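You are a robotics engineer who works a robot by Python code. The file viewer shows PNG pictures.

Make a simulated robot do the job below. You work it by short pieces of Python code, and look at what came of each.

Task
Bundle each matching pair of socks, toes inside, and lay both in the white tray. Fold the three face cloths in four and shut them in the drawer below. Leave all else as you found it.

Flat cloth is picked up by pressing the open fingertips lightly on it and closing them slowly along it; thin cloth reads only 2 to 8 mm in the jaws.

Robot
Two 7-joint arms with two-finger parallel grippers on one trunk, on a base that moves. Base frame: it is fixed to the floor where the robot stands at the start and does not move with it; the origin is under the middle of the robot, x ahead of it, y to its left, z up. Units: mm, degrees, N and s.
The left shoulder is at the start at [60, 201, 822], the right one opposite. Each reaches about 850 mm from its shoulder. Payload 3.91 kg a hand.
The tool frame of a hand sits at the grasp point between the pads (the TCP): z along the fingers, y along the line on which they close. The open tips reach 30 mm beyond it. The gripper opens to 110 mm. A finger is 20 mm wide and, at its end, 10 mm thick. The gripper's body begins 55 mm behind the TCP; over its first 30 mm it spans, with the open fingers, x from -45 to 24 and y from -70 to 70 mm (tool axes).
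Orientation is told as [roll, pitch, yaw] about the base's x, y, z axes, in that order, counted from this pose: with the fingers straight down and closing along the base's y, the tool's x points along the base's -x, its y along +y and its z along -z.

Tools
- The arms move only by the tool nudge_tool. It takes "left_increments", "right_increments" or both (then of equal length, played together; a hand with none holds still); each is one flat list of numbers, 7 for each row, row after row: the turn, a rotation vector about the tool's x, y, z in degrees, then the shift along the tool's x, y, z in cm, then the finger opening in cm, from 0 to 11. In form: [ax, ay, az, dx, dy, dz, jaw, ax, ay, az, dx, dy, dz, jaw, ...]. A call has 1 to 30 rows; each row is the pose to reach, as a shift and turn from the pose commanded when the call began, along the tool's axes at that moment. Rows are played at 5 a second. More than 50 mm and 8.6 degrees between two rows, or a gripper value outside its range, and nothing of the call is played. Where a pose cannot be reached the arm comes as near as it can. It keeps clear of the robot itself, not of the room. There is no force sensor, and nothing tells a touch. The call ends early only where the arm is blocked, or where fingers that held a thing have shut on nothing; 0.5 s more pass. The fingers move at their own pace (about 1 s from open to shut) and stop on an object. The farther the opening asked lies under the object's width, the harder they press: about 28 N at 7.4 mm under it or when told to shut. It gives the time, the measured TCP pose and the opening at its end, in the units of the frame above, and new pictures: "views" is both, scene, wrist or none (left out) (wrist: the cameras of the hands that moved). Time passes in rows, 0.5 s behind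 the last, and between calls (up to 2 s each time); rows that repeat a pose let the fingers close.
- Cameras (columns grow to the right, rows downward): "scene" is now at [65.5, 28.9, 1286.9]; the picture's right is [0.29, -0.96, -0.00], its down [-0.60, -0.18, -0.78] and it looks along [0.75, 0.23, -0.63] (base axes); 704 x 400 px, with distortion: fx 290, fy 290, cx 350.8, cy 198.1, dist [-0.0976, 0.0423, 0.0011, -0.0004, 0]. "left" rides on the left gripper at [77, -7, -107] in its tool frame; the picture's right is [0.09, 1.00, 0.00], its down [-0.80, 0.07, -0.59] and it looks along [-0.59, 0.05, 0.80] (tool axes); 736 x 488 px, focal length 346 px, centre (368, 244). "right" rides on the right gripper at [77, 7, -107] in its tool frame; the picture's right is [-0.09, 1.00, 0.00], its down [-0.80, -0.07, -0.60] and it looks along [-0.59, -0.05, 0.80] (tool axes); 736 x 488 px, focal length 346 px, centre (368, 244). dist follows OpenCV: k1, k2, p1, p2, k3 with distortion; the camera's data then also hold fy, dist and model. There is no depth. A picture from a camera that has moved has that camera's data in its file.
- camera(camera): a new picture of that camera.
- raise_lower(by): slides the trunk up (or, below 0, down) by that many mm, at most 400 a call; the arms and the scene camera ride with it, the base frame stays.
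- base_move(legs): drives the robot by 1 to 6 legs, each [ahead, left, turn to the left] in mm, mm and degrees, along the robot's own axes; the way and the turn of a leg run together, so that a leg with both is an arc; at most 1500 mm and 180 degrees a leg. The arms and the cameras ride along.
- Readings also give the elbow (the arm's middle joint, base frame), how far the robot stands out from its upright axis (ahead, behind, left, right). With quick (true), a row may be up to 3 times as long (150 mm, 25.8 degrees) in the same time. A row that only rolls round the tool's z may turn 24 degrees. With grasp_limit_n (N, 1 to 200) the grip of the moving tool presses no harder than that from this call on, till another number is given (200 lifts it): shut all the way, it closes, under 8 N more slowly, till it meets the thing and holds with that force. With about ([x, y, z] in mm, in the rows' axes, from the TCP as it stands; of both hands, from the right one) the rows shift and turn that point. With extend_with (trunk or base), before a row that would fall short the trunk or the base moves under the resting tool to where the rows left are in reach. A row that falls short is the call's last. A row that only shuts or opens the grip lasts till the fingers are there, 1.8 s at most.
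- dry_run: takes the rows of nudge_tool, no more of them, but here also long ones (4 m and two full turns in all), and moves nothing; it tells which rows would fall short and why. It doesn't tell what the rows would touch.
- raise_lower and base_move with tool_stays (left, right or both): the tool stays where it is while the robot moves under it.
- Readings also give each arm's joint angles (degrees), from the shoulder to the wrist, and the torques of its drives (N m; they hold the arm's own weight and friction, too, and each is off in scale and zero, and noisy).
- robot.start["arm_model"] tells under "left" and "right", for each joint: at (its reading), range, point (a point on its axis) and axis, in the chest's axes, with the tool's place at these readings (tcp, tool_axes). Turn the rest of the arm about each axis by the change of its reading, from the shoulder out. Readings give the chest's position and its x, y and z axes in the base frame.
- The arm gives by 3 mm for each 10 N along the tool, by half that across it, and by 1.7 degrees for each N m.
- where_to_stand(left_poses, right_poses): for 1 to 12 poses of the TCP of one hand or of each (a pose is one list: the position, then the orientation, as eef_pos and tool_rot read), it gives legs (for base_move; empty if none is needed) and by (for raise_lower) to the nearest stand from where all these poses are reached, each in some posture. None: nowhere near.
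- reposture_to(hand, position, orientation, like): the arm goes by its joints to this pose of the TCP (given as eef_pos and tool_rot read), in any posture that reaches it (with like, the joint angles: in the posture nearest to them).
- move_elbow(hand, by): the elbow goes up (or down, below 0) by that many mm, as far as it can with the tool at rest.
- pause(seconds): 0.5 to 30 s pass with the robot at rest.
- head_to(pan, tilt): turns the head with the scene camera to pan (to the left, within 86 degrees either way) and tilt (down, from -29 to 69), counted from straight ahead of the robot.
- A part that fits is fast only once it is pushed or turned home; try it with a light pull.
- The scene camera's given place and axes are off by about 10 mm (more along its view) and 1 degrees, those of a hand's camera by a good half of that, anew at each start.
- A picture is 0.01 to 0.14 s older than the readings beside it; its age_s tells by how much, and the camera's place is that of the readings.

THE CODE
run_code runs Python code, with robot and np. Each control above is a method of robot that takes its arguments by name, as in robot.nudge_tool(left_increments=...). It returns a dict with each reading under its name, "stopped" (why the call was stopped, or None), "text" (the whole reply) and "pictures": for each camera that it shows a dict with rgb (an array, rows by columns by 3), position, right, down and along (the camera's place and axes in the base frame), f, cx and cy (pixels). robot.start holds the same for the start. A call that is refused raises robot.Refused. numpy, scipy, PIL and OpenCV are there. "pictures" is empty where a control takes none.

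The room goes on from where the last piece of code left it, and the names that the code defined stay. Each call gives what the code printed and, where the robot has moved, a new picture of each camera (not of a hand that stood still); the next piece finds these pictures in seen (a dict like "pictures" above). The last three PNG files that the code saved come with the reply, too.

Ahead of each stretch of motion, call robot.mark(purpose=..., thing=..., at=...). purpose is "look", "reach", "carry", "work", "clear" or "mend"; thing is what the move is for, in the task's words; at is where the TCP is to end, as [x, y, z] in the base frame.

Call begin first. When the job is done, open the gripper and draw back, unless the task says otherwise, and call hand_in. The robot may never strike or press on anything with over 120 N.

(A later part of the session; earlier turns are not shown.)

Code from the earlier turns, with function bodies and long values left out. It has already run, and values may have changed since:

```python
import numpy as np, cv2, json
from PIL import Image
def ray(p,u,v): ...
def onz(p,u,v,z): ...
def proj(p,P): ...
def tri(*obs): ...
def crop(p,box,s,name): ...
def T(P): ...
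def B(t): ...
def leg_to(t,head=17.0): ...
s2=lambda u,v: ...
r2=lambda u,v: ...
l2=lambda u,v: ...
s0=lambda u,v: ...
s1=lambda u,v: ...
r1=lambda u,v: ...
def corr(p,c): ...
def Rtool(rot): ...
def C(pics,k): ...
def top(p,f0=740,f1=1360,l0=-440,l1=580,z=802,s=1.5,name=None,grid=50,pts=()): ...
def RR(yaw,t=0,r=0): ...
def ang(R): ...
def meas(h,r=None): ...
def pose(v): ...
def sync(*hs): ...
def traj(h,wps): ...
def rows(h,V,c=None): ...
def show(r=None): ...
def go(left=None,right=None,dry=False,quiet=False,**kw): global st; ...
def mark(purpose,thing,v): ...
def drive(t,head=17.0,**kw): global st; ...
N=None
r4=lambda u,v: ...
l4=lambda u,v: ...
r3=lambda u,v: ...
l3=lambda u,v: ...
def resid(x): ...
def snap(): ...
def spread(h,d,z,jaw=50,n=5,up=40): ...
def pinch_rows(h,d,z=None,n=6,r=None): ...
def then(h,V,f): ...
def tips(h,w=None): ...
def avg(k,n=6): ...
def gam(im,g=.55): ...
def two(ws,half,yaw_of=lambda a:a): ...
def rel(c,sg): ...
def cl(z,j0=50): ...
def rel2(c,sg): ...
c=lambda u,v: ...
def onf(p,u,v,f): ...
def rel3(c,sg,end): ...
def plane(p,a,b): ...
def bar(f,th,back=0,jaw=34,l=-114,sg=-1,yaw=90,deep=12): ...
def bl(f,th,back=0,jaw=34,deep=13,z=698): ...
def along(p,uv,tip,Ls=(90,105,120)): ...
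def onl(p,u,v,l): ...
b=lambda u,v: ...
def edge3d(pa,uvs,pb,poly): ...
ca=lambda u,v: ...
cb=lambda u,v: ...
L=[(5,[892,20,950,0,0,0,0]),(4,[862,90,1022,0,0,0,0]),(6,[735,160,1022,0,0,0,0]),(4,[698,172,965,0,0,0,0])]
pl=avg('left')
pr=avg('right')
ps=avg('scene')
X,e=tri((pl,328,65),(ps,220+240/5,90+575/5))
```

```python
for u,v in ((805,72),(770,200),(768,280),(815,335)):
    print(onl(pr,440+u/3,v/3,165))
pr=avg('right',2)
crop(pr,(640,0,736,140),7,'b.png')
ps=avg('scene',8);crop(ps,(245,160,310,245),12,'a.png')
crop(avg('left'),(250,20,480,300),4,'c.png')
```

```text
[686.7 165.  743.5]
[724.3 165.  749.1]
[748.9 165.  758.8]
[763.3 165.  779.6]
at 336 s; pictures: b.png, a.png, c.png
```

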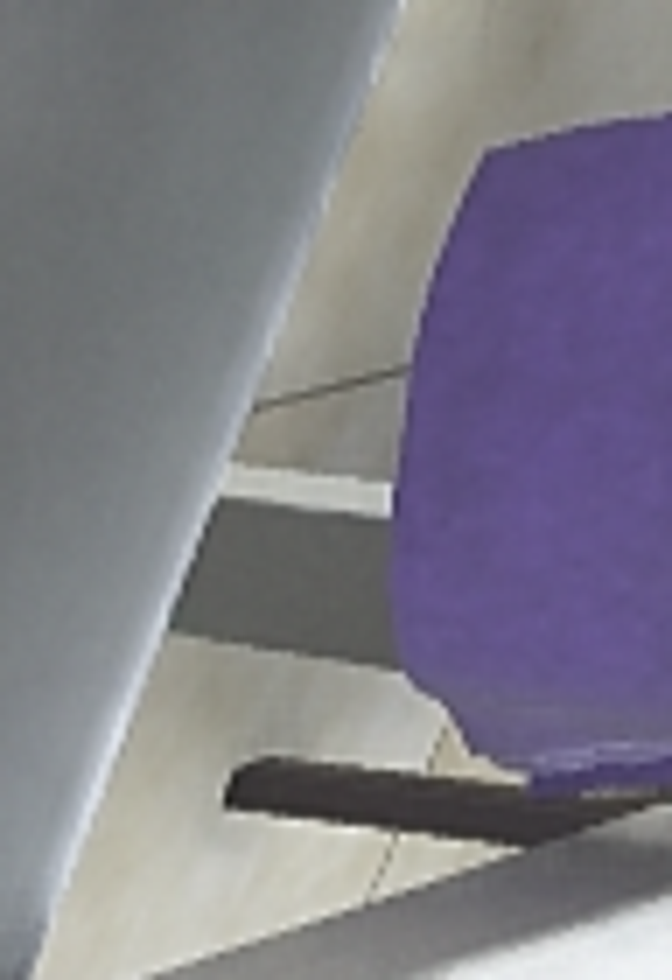

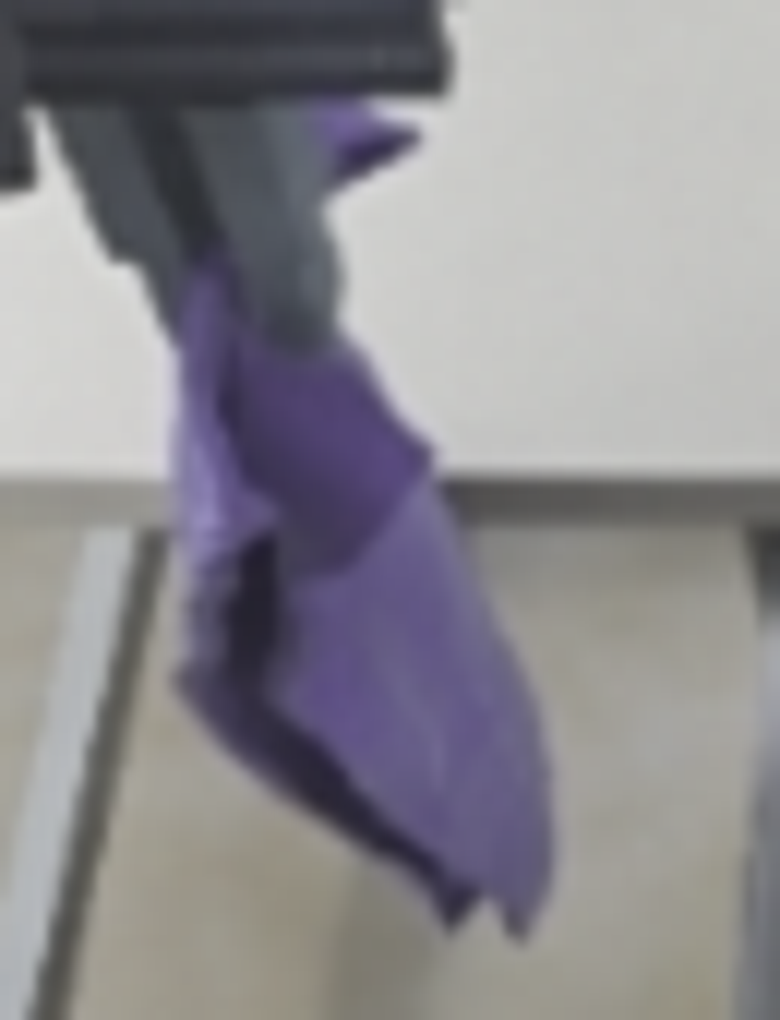

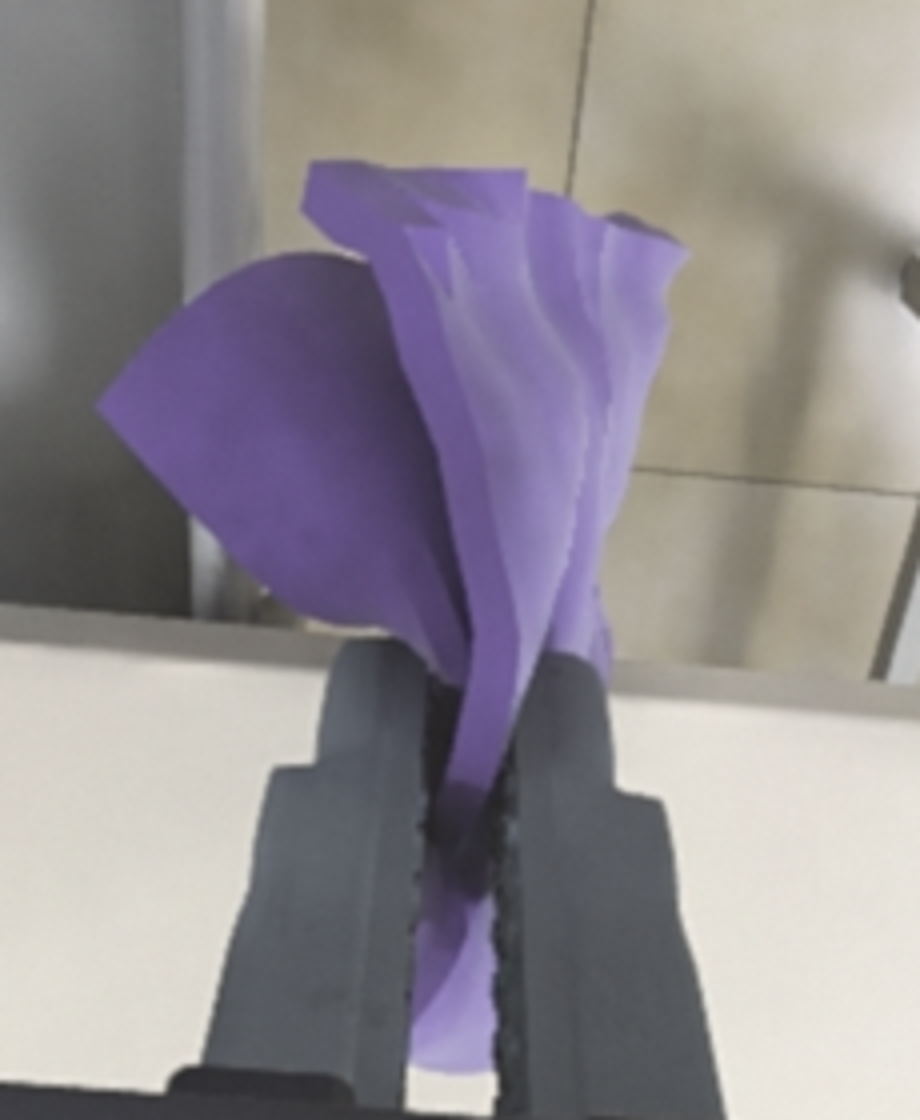

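```python
mark('work','purple face cloth',[700,-22,808])
L=[(3,[698,150,918,0,-9,0,0]),(5,[698,70,885,0,-10,5,0]),(5,[698,8,838,0,-10,6,0]),(4,[698,-22,808,0,-10,4,0])]
go(left=L,dry=True)
go(left=L)
pl=avg('left');pr=avg('right');ps=avg('scene')
crop(pr,(400,0,736,260),3.2,'b.png');crop(ps,(280,150,420,280),7,'a.png')
```

```text
left 17 rows, max step [22.4  4.2]
every row is in reach
t 339.9 stopped None chest z 1021.7
  left [697.9 -22.5 807.9  -0.1 -10.2   4.1   7.5] err [-0.1 -0.5 -0.1] q [-20, 56, 10, 86, -28, 62, 47] tq [-4.36, -16.17, 2.89, -4.22, 0.22, 0.16]
  right [ 704.6 -250.6  850.3    0.    -0.1   24.    45.5] err [-0.4 -0.6  0.3] q [28, 31, 18, 102, -7, 49, -7] tq [-3.18, -13.68, 1.67, -5.95, 0.37, 0.0]
at 340 s; pictures: scene, left, b.png, a.png
```

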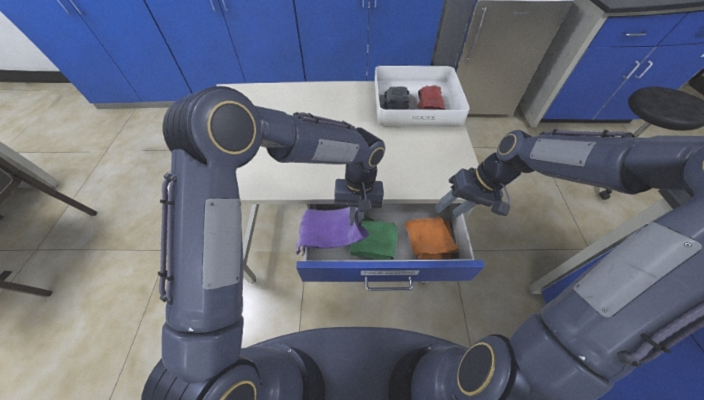

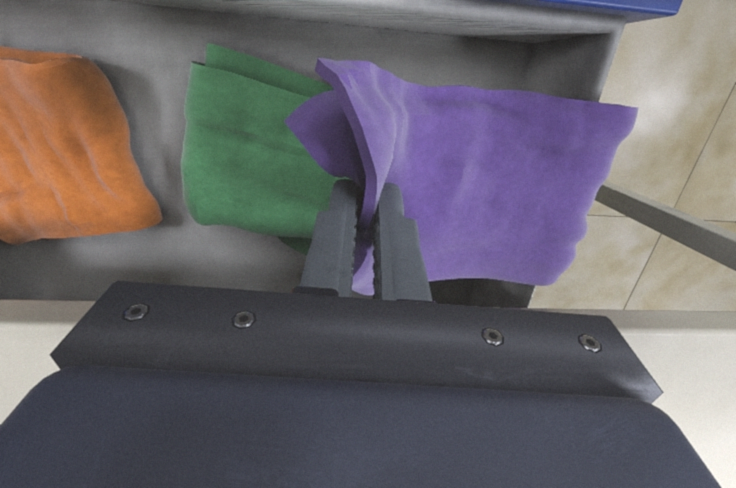

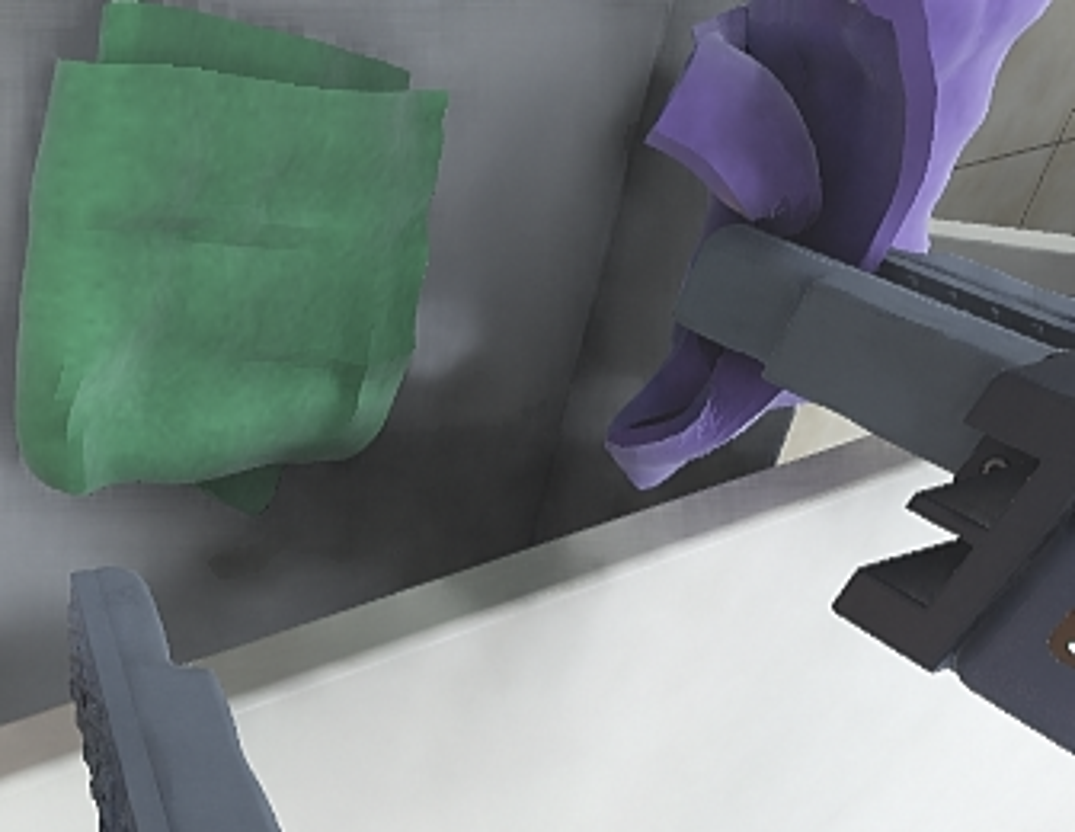

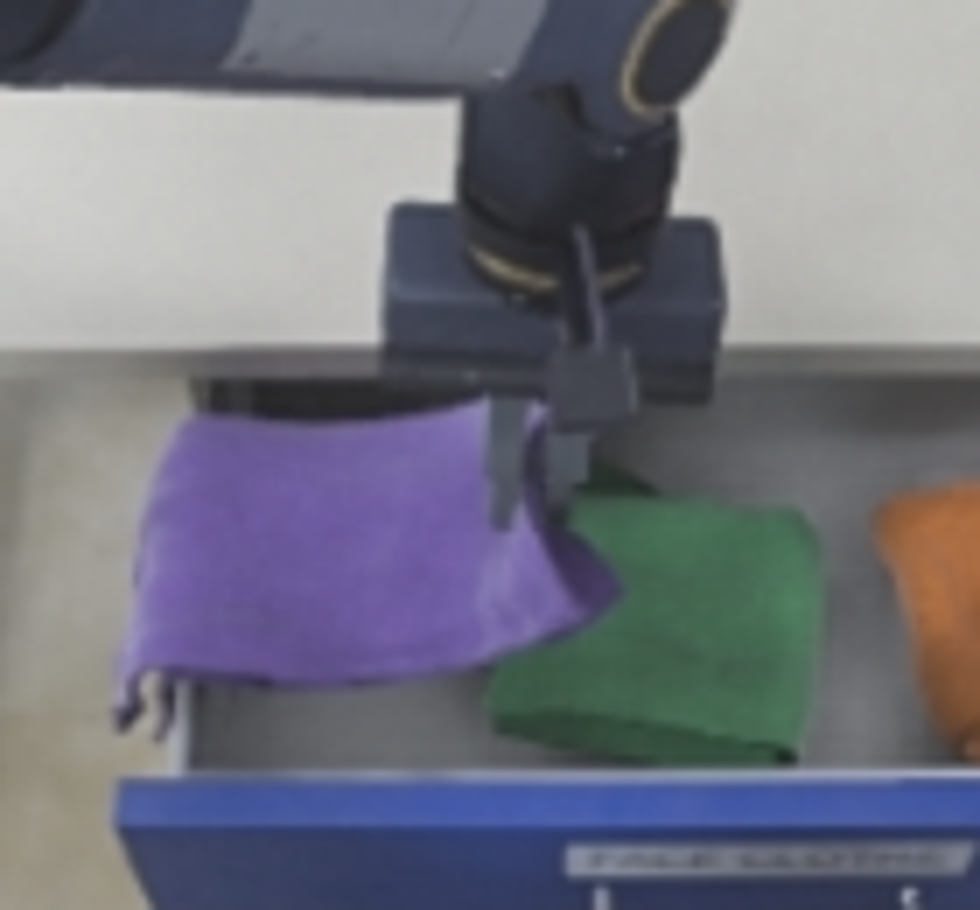

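```python
mark('work','purple face cloth',[698,-88,765])
L=[(8,[698,-88,765,0,-3,4,0])]
go(left=L)
pl=avg('left');pr=avg('right');ps=avg('scene')
crop(pr,(400,0,736,260),3.2,'b.png');crop(ps,(280,150,420,280),7,'a.png')
```

```text
t 342.2 stopped None chest z 1021.7
  left [697.8 -87.7 764.6   0.   -3.    4.1   7.5] err [-0.2  0.3 -0.4] q [-29, 64, 7, 84, -32, 53, 57] tq [-4.79, -16.53, 2.15, -4.28, 0.14, -0.09]
  right [ 704.7 -250.6  850.3    0.    -0.1   24.1   45.5] err [-0.3 -0.6  0.3] q [28, 31, 18, 102, -7, 49, -7] tq [-3.22, -13.16, 1.83, -6.08, 0.44, 0.01]
at 342 s; pictures: scene, left, b.png, a.png
```

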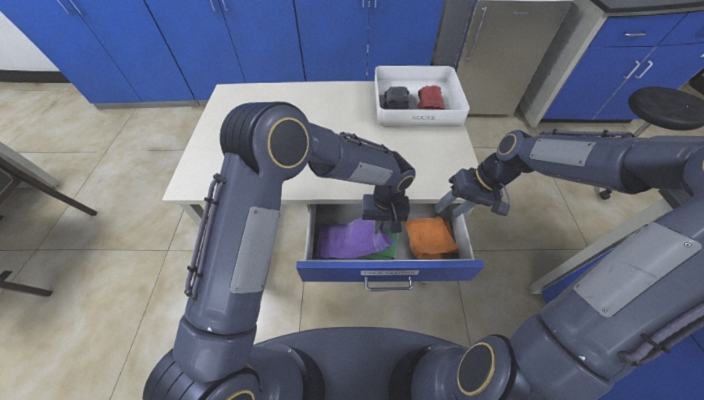

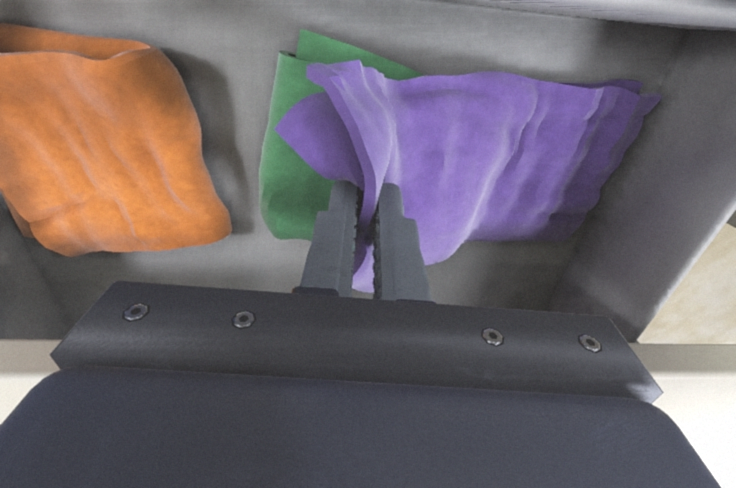

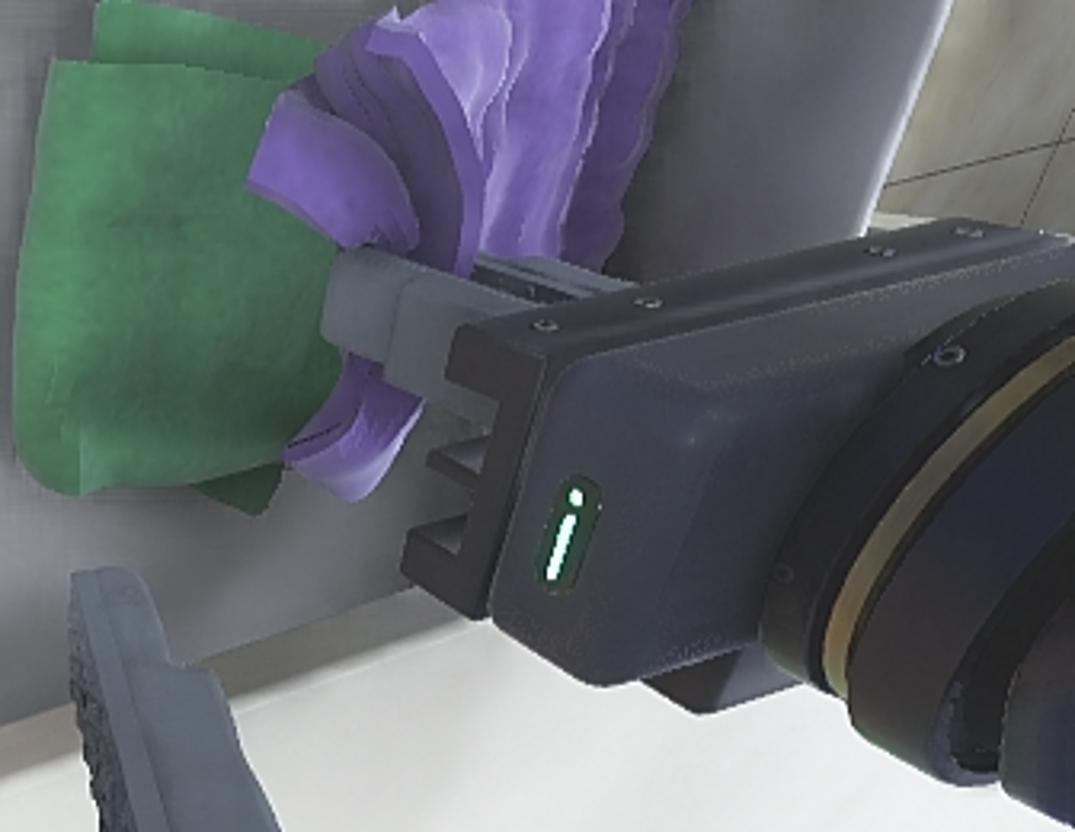

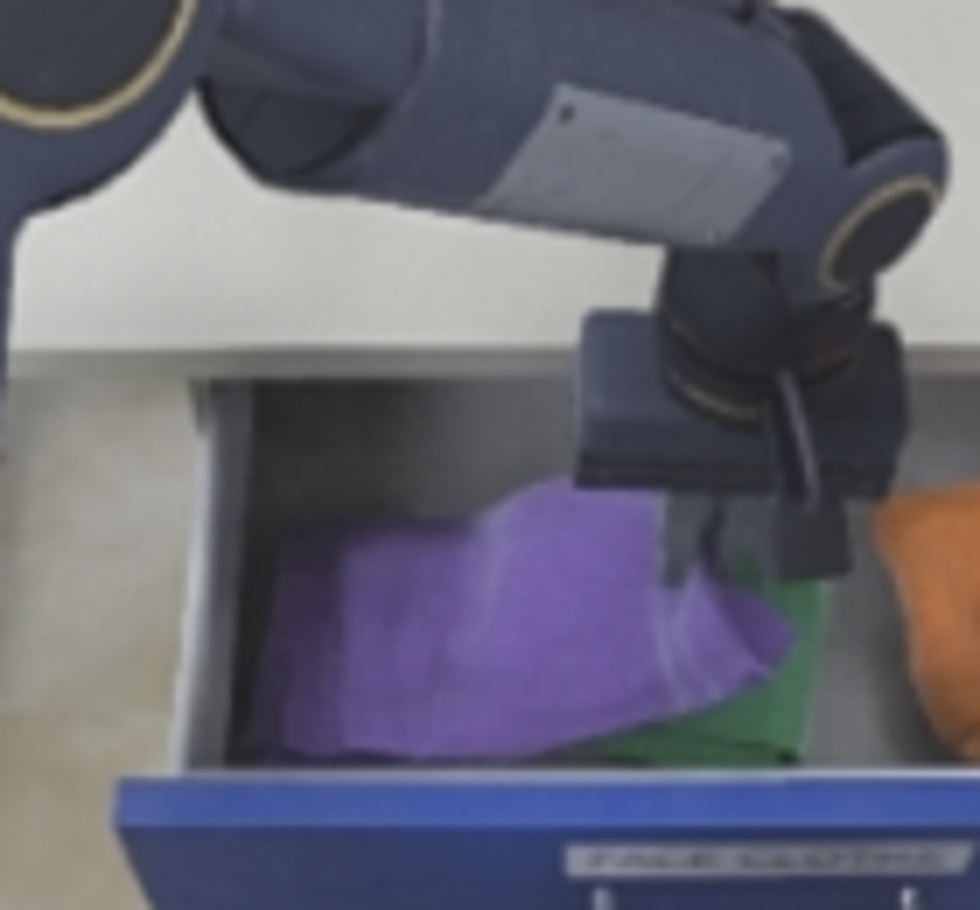

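```python
top(pl,600,820,-140,140,z=688,s=4,name='a.png',grid=20)
top(ps,600,820,-140,140,z=688,s=4,name='b.png',grid=20)
crop(pl,(440,50,700,270),4,'c.png')
```

```text
at 342 s; pictures: a.png, b.png, c.png
```

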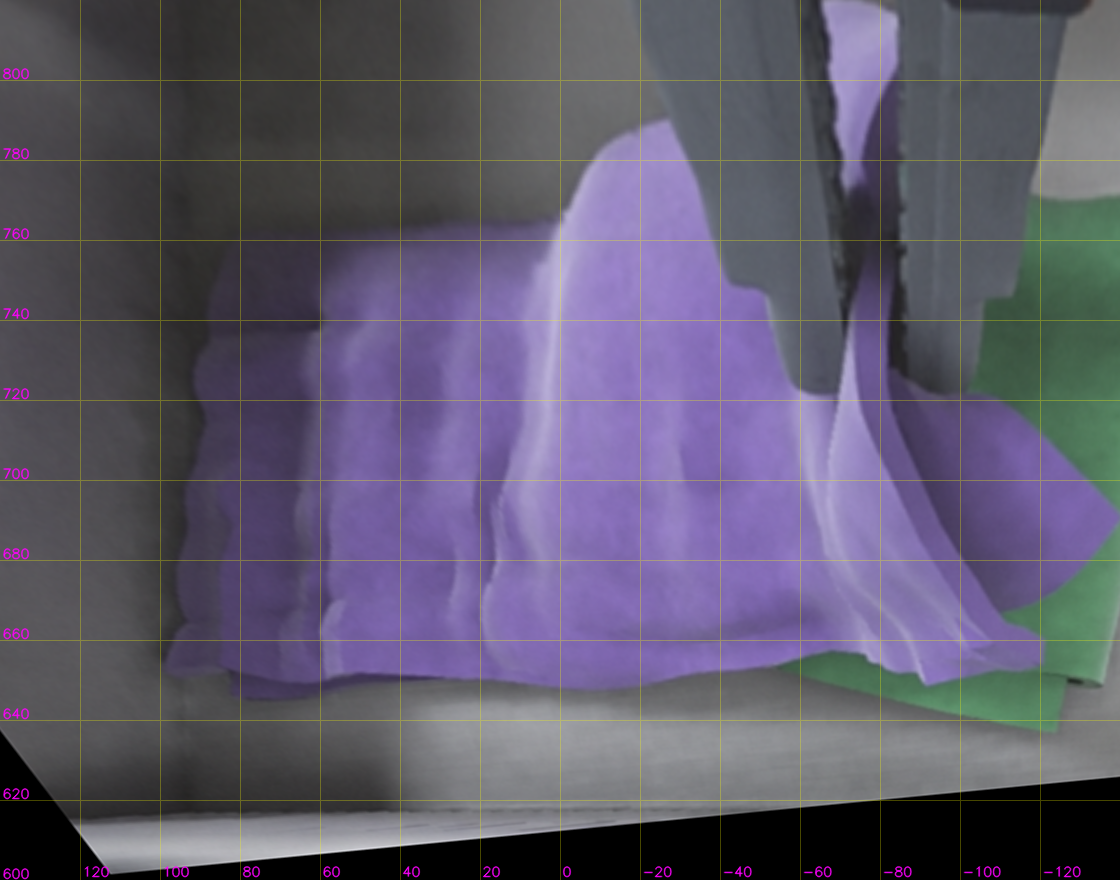

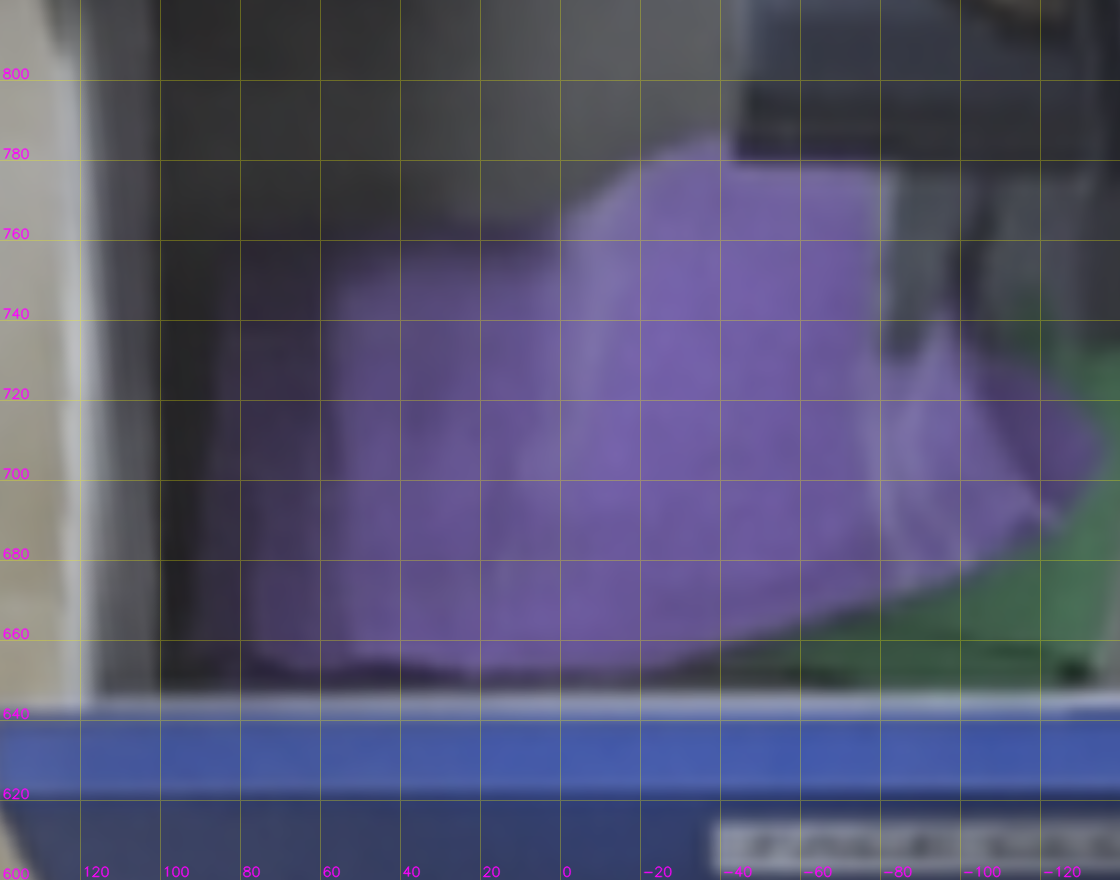

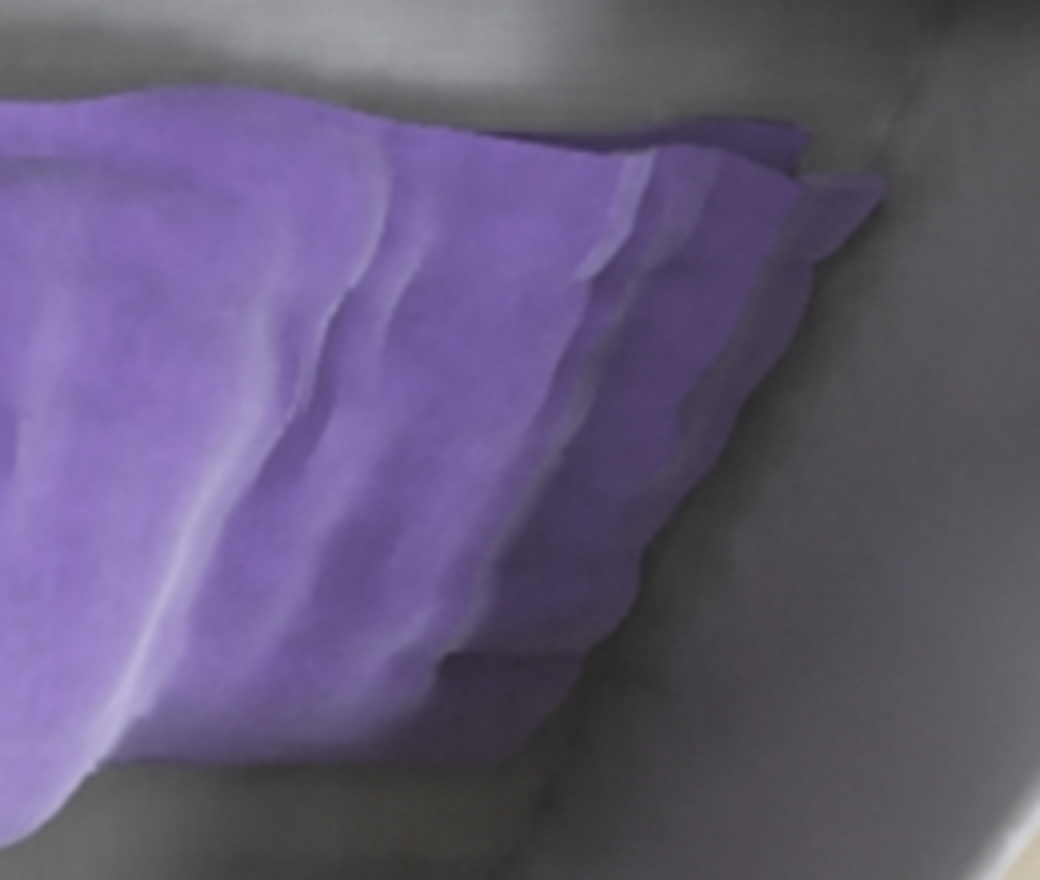

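```python
mark('work','purple face cloth',[705,42,724])
L=[(3,[700,-55,790,-2,-2,0,0]),(3,[702,-18,798,-5,0,-6,0]),(3,[704,16,780,-8,0,-13,0]),(3,[705,36,746,-10,0,-18,0]),(2,[705,42,724,-10,0,-20,0])]
go(left=L)
pl=avg('left');pr=avg('right');ps=avg('scene')
crop(pr,(400,0,736,260),3.2,'b.png');crop(ps,(280,170,420,280),7,'c.png')
top(pl,600,820,-100,140,z=695,s=4,name='a.png',grid=20)
```

```text
t 345.3 stopped None chest z 1020.7
  left [704.8  43.  723.4 -10.   -0.  -20.    7.3] err [-0.2  1.  -0.6] q [10, 57, 18, 101, -31, 31, 20] tq [-4.57, -15.01, 4.32, -2.12, 0.43, -0.13]
  right [ 704.7 -250.1  850.4    0.    -0.1   24.    45.5] err [-0.3 -0.1  0.4] q [28, 31, 18, 102, -7, 49, -7] tq [-3.5, -13.22, 2.21, -5.94, 0.43, 0.03]
at 345 s; pictures: scene, left, b.png, c.png, a.png
```

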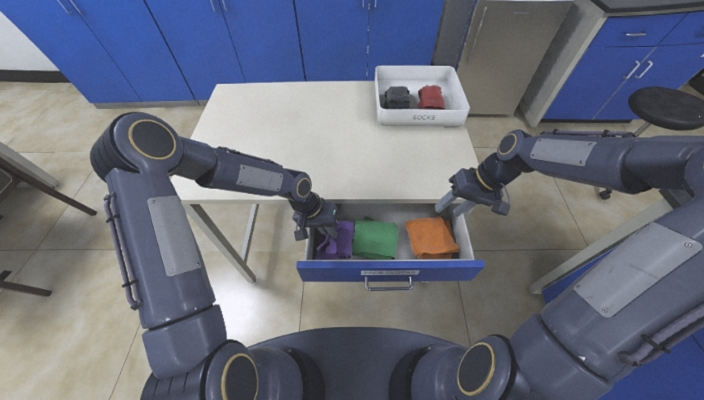

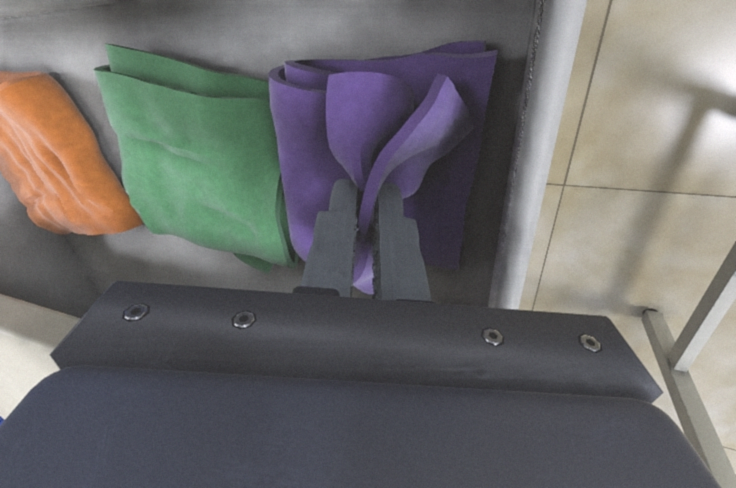

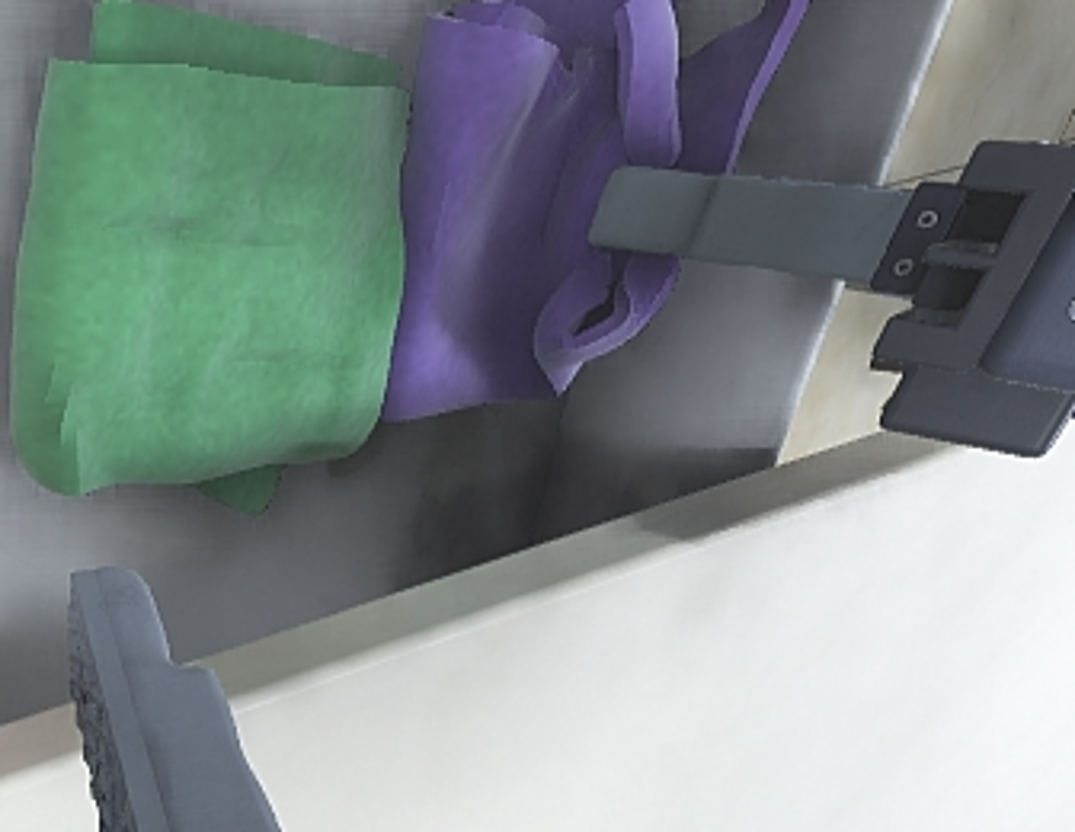

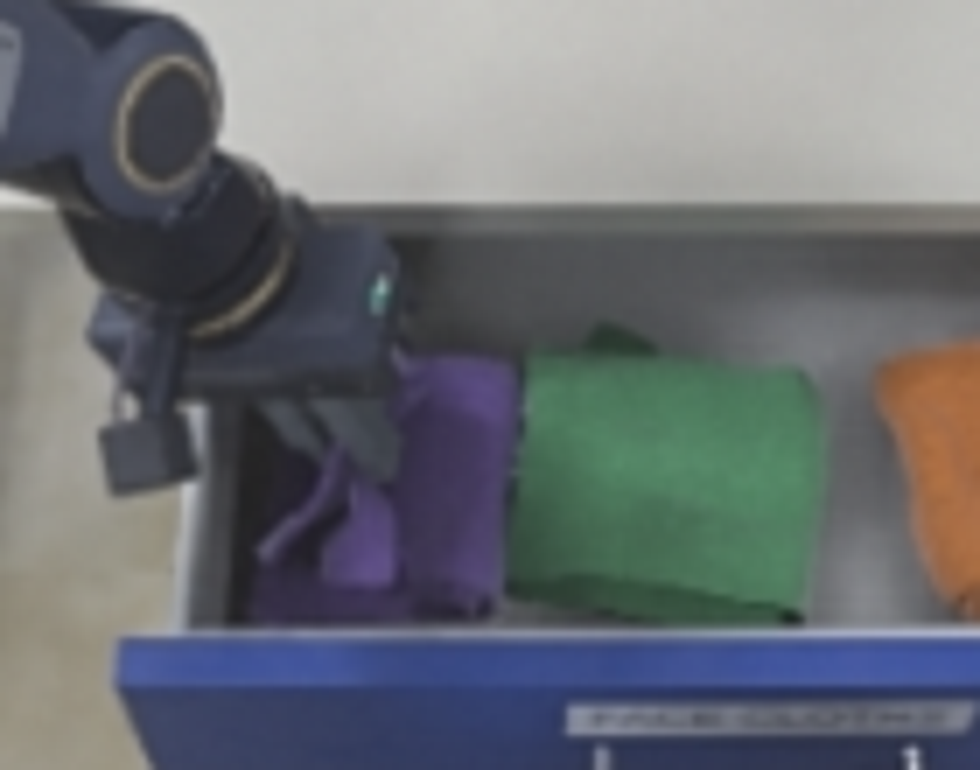

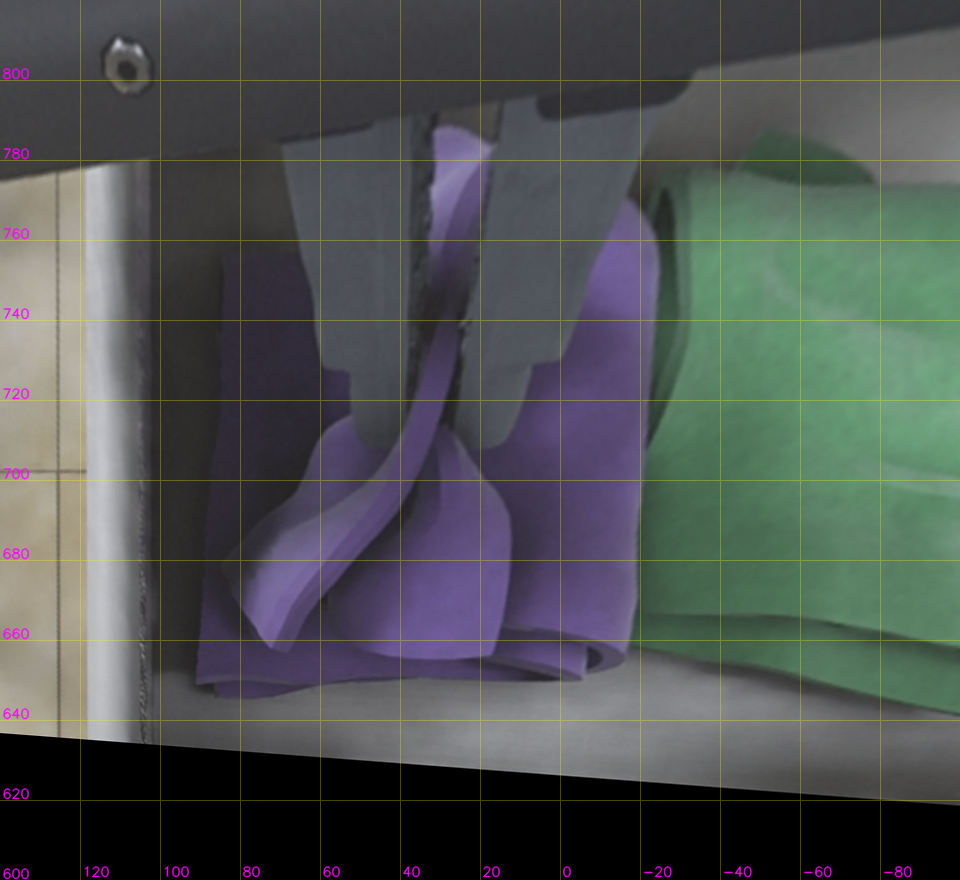

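```python
mark('clear','purple face cloth',[700,62,810])
L=[(2,[705,43,718,-8,0,-20,14]),(2,[705,47,720,-7,0,-20,24]),(2,[705,62,742,-6,0,-18,24]),(2,[704,72,775,-4,0,-12,30]),(2,[700,62,810,-2,0,-6,40])]
go(left=L)
pl=avg('left');pr=avg('right');ps=avg('scene')
crop(pr,(400,0,736,260),3.2,'b.png');crop(ps,(280,170,420,280),7,'c.png')
top(pl,600,820,-100,140,z=695,s=4,name='a.png',grid=20)
```

```text
t 348.4 stopped None chest z 1021.1
  left [699.6  61.3 809.6  -2.   -0.   -6.1  39.6] err [-0.4 -0.7 -0.4] q [-5, 42, 11, 105, -33, 41, 38] tq [-3.88, -13.18, 2.33, -3.7, 0.14, -0.22]
  right [ 704.6 -250.3  850.4    0.    -0.1   24.    45.5] err [-0.4 -0.3  0.4] q [28, 31, 18, 102, -7, 49, -7] tq [-2.98, -13.76, 1.8, -5.91, 0.45, -0.02]
at 348 s; pictures: scene, left, b.png, c.png, a.png
```

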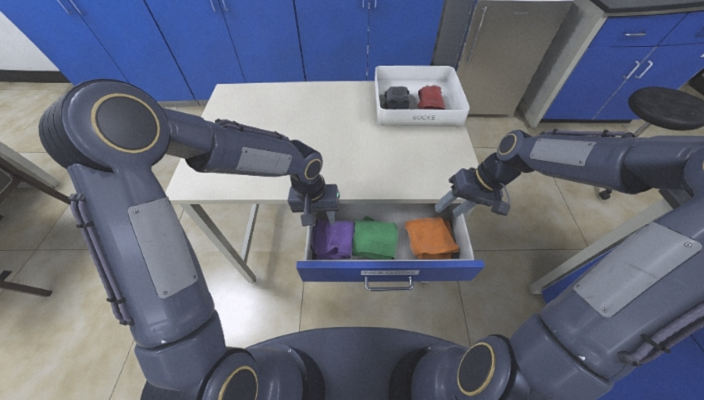

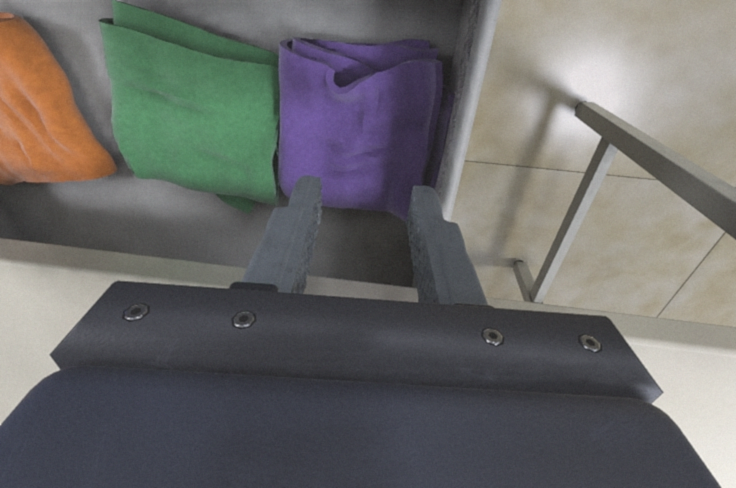

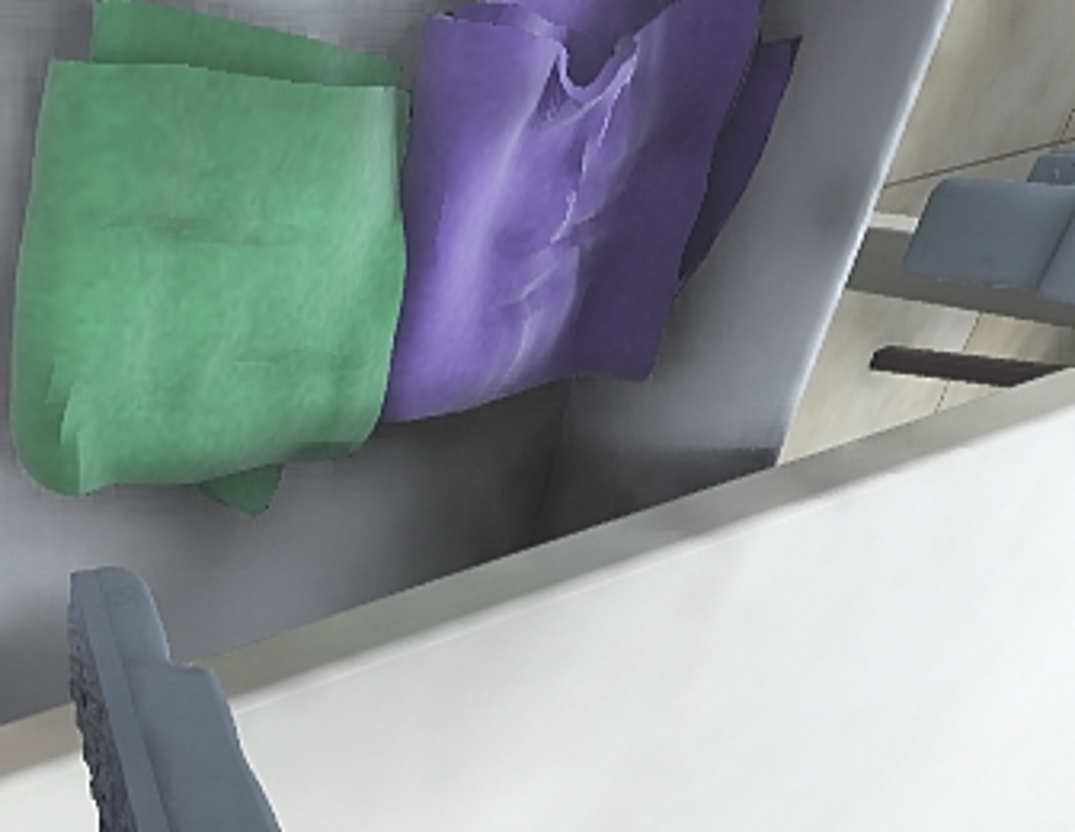

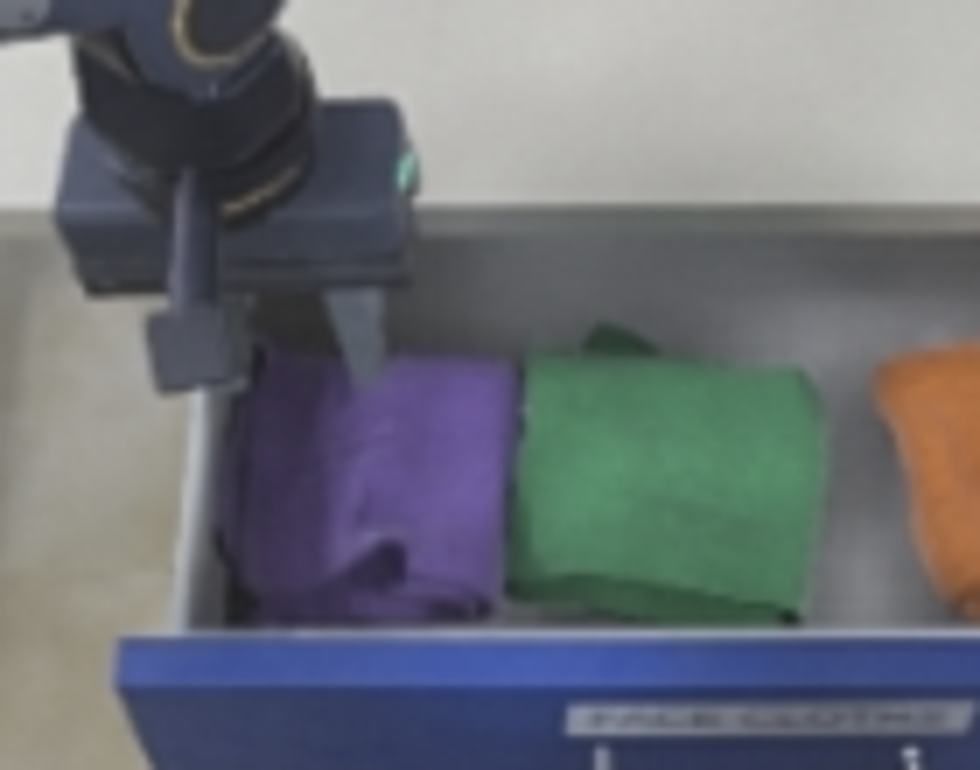

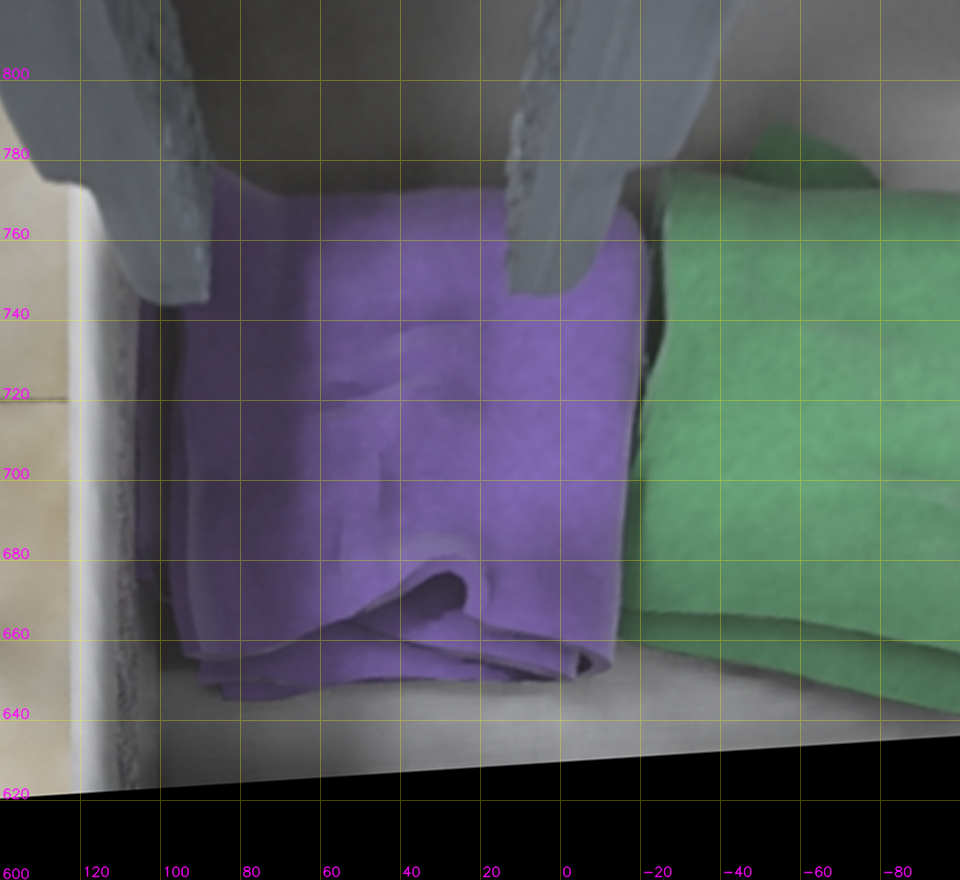

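```python
pl=avg('left',10)
im=np.clip(255*(pl['rgb']/255.)**0.65,0,255).astype(np.uint8)
Image.fromarray(im).crop((260,20,490,240)).resize((1150,1100),Image.BICUBIC).save('a.png')
X,e=tri((pl,453,90),(pr,400+798/3.2,38/3.2));print('L3 near',T(X),e)
X,e=tri((pl,407,219),(pr,400+648/3.2,380/3.2));print('top tube end',T(X),e)
X,e=tri((pl,345,73),(pr,400+585/3.2,98/3.2));print('wrinkle',T(X),e)
top(pr,600,820,-340,-140,z=695,s=4.5,name='b.png',grid=20)
```

```text
L3 near [668.5 101.3 722.6] [1.5, 1.5]
top tube end [766.3  86.3 717.7] [3.1, 3.1]
wrinkle [671.7  33.4 709.4] [6.1, 6.1]
at 348 s; pictures: a.png, b.png
```

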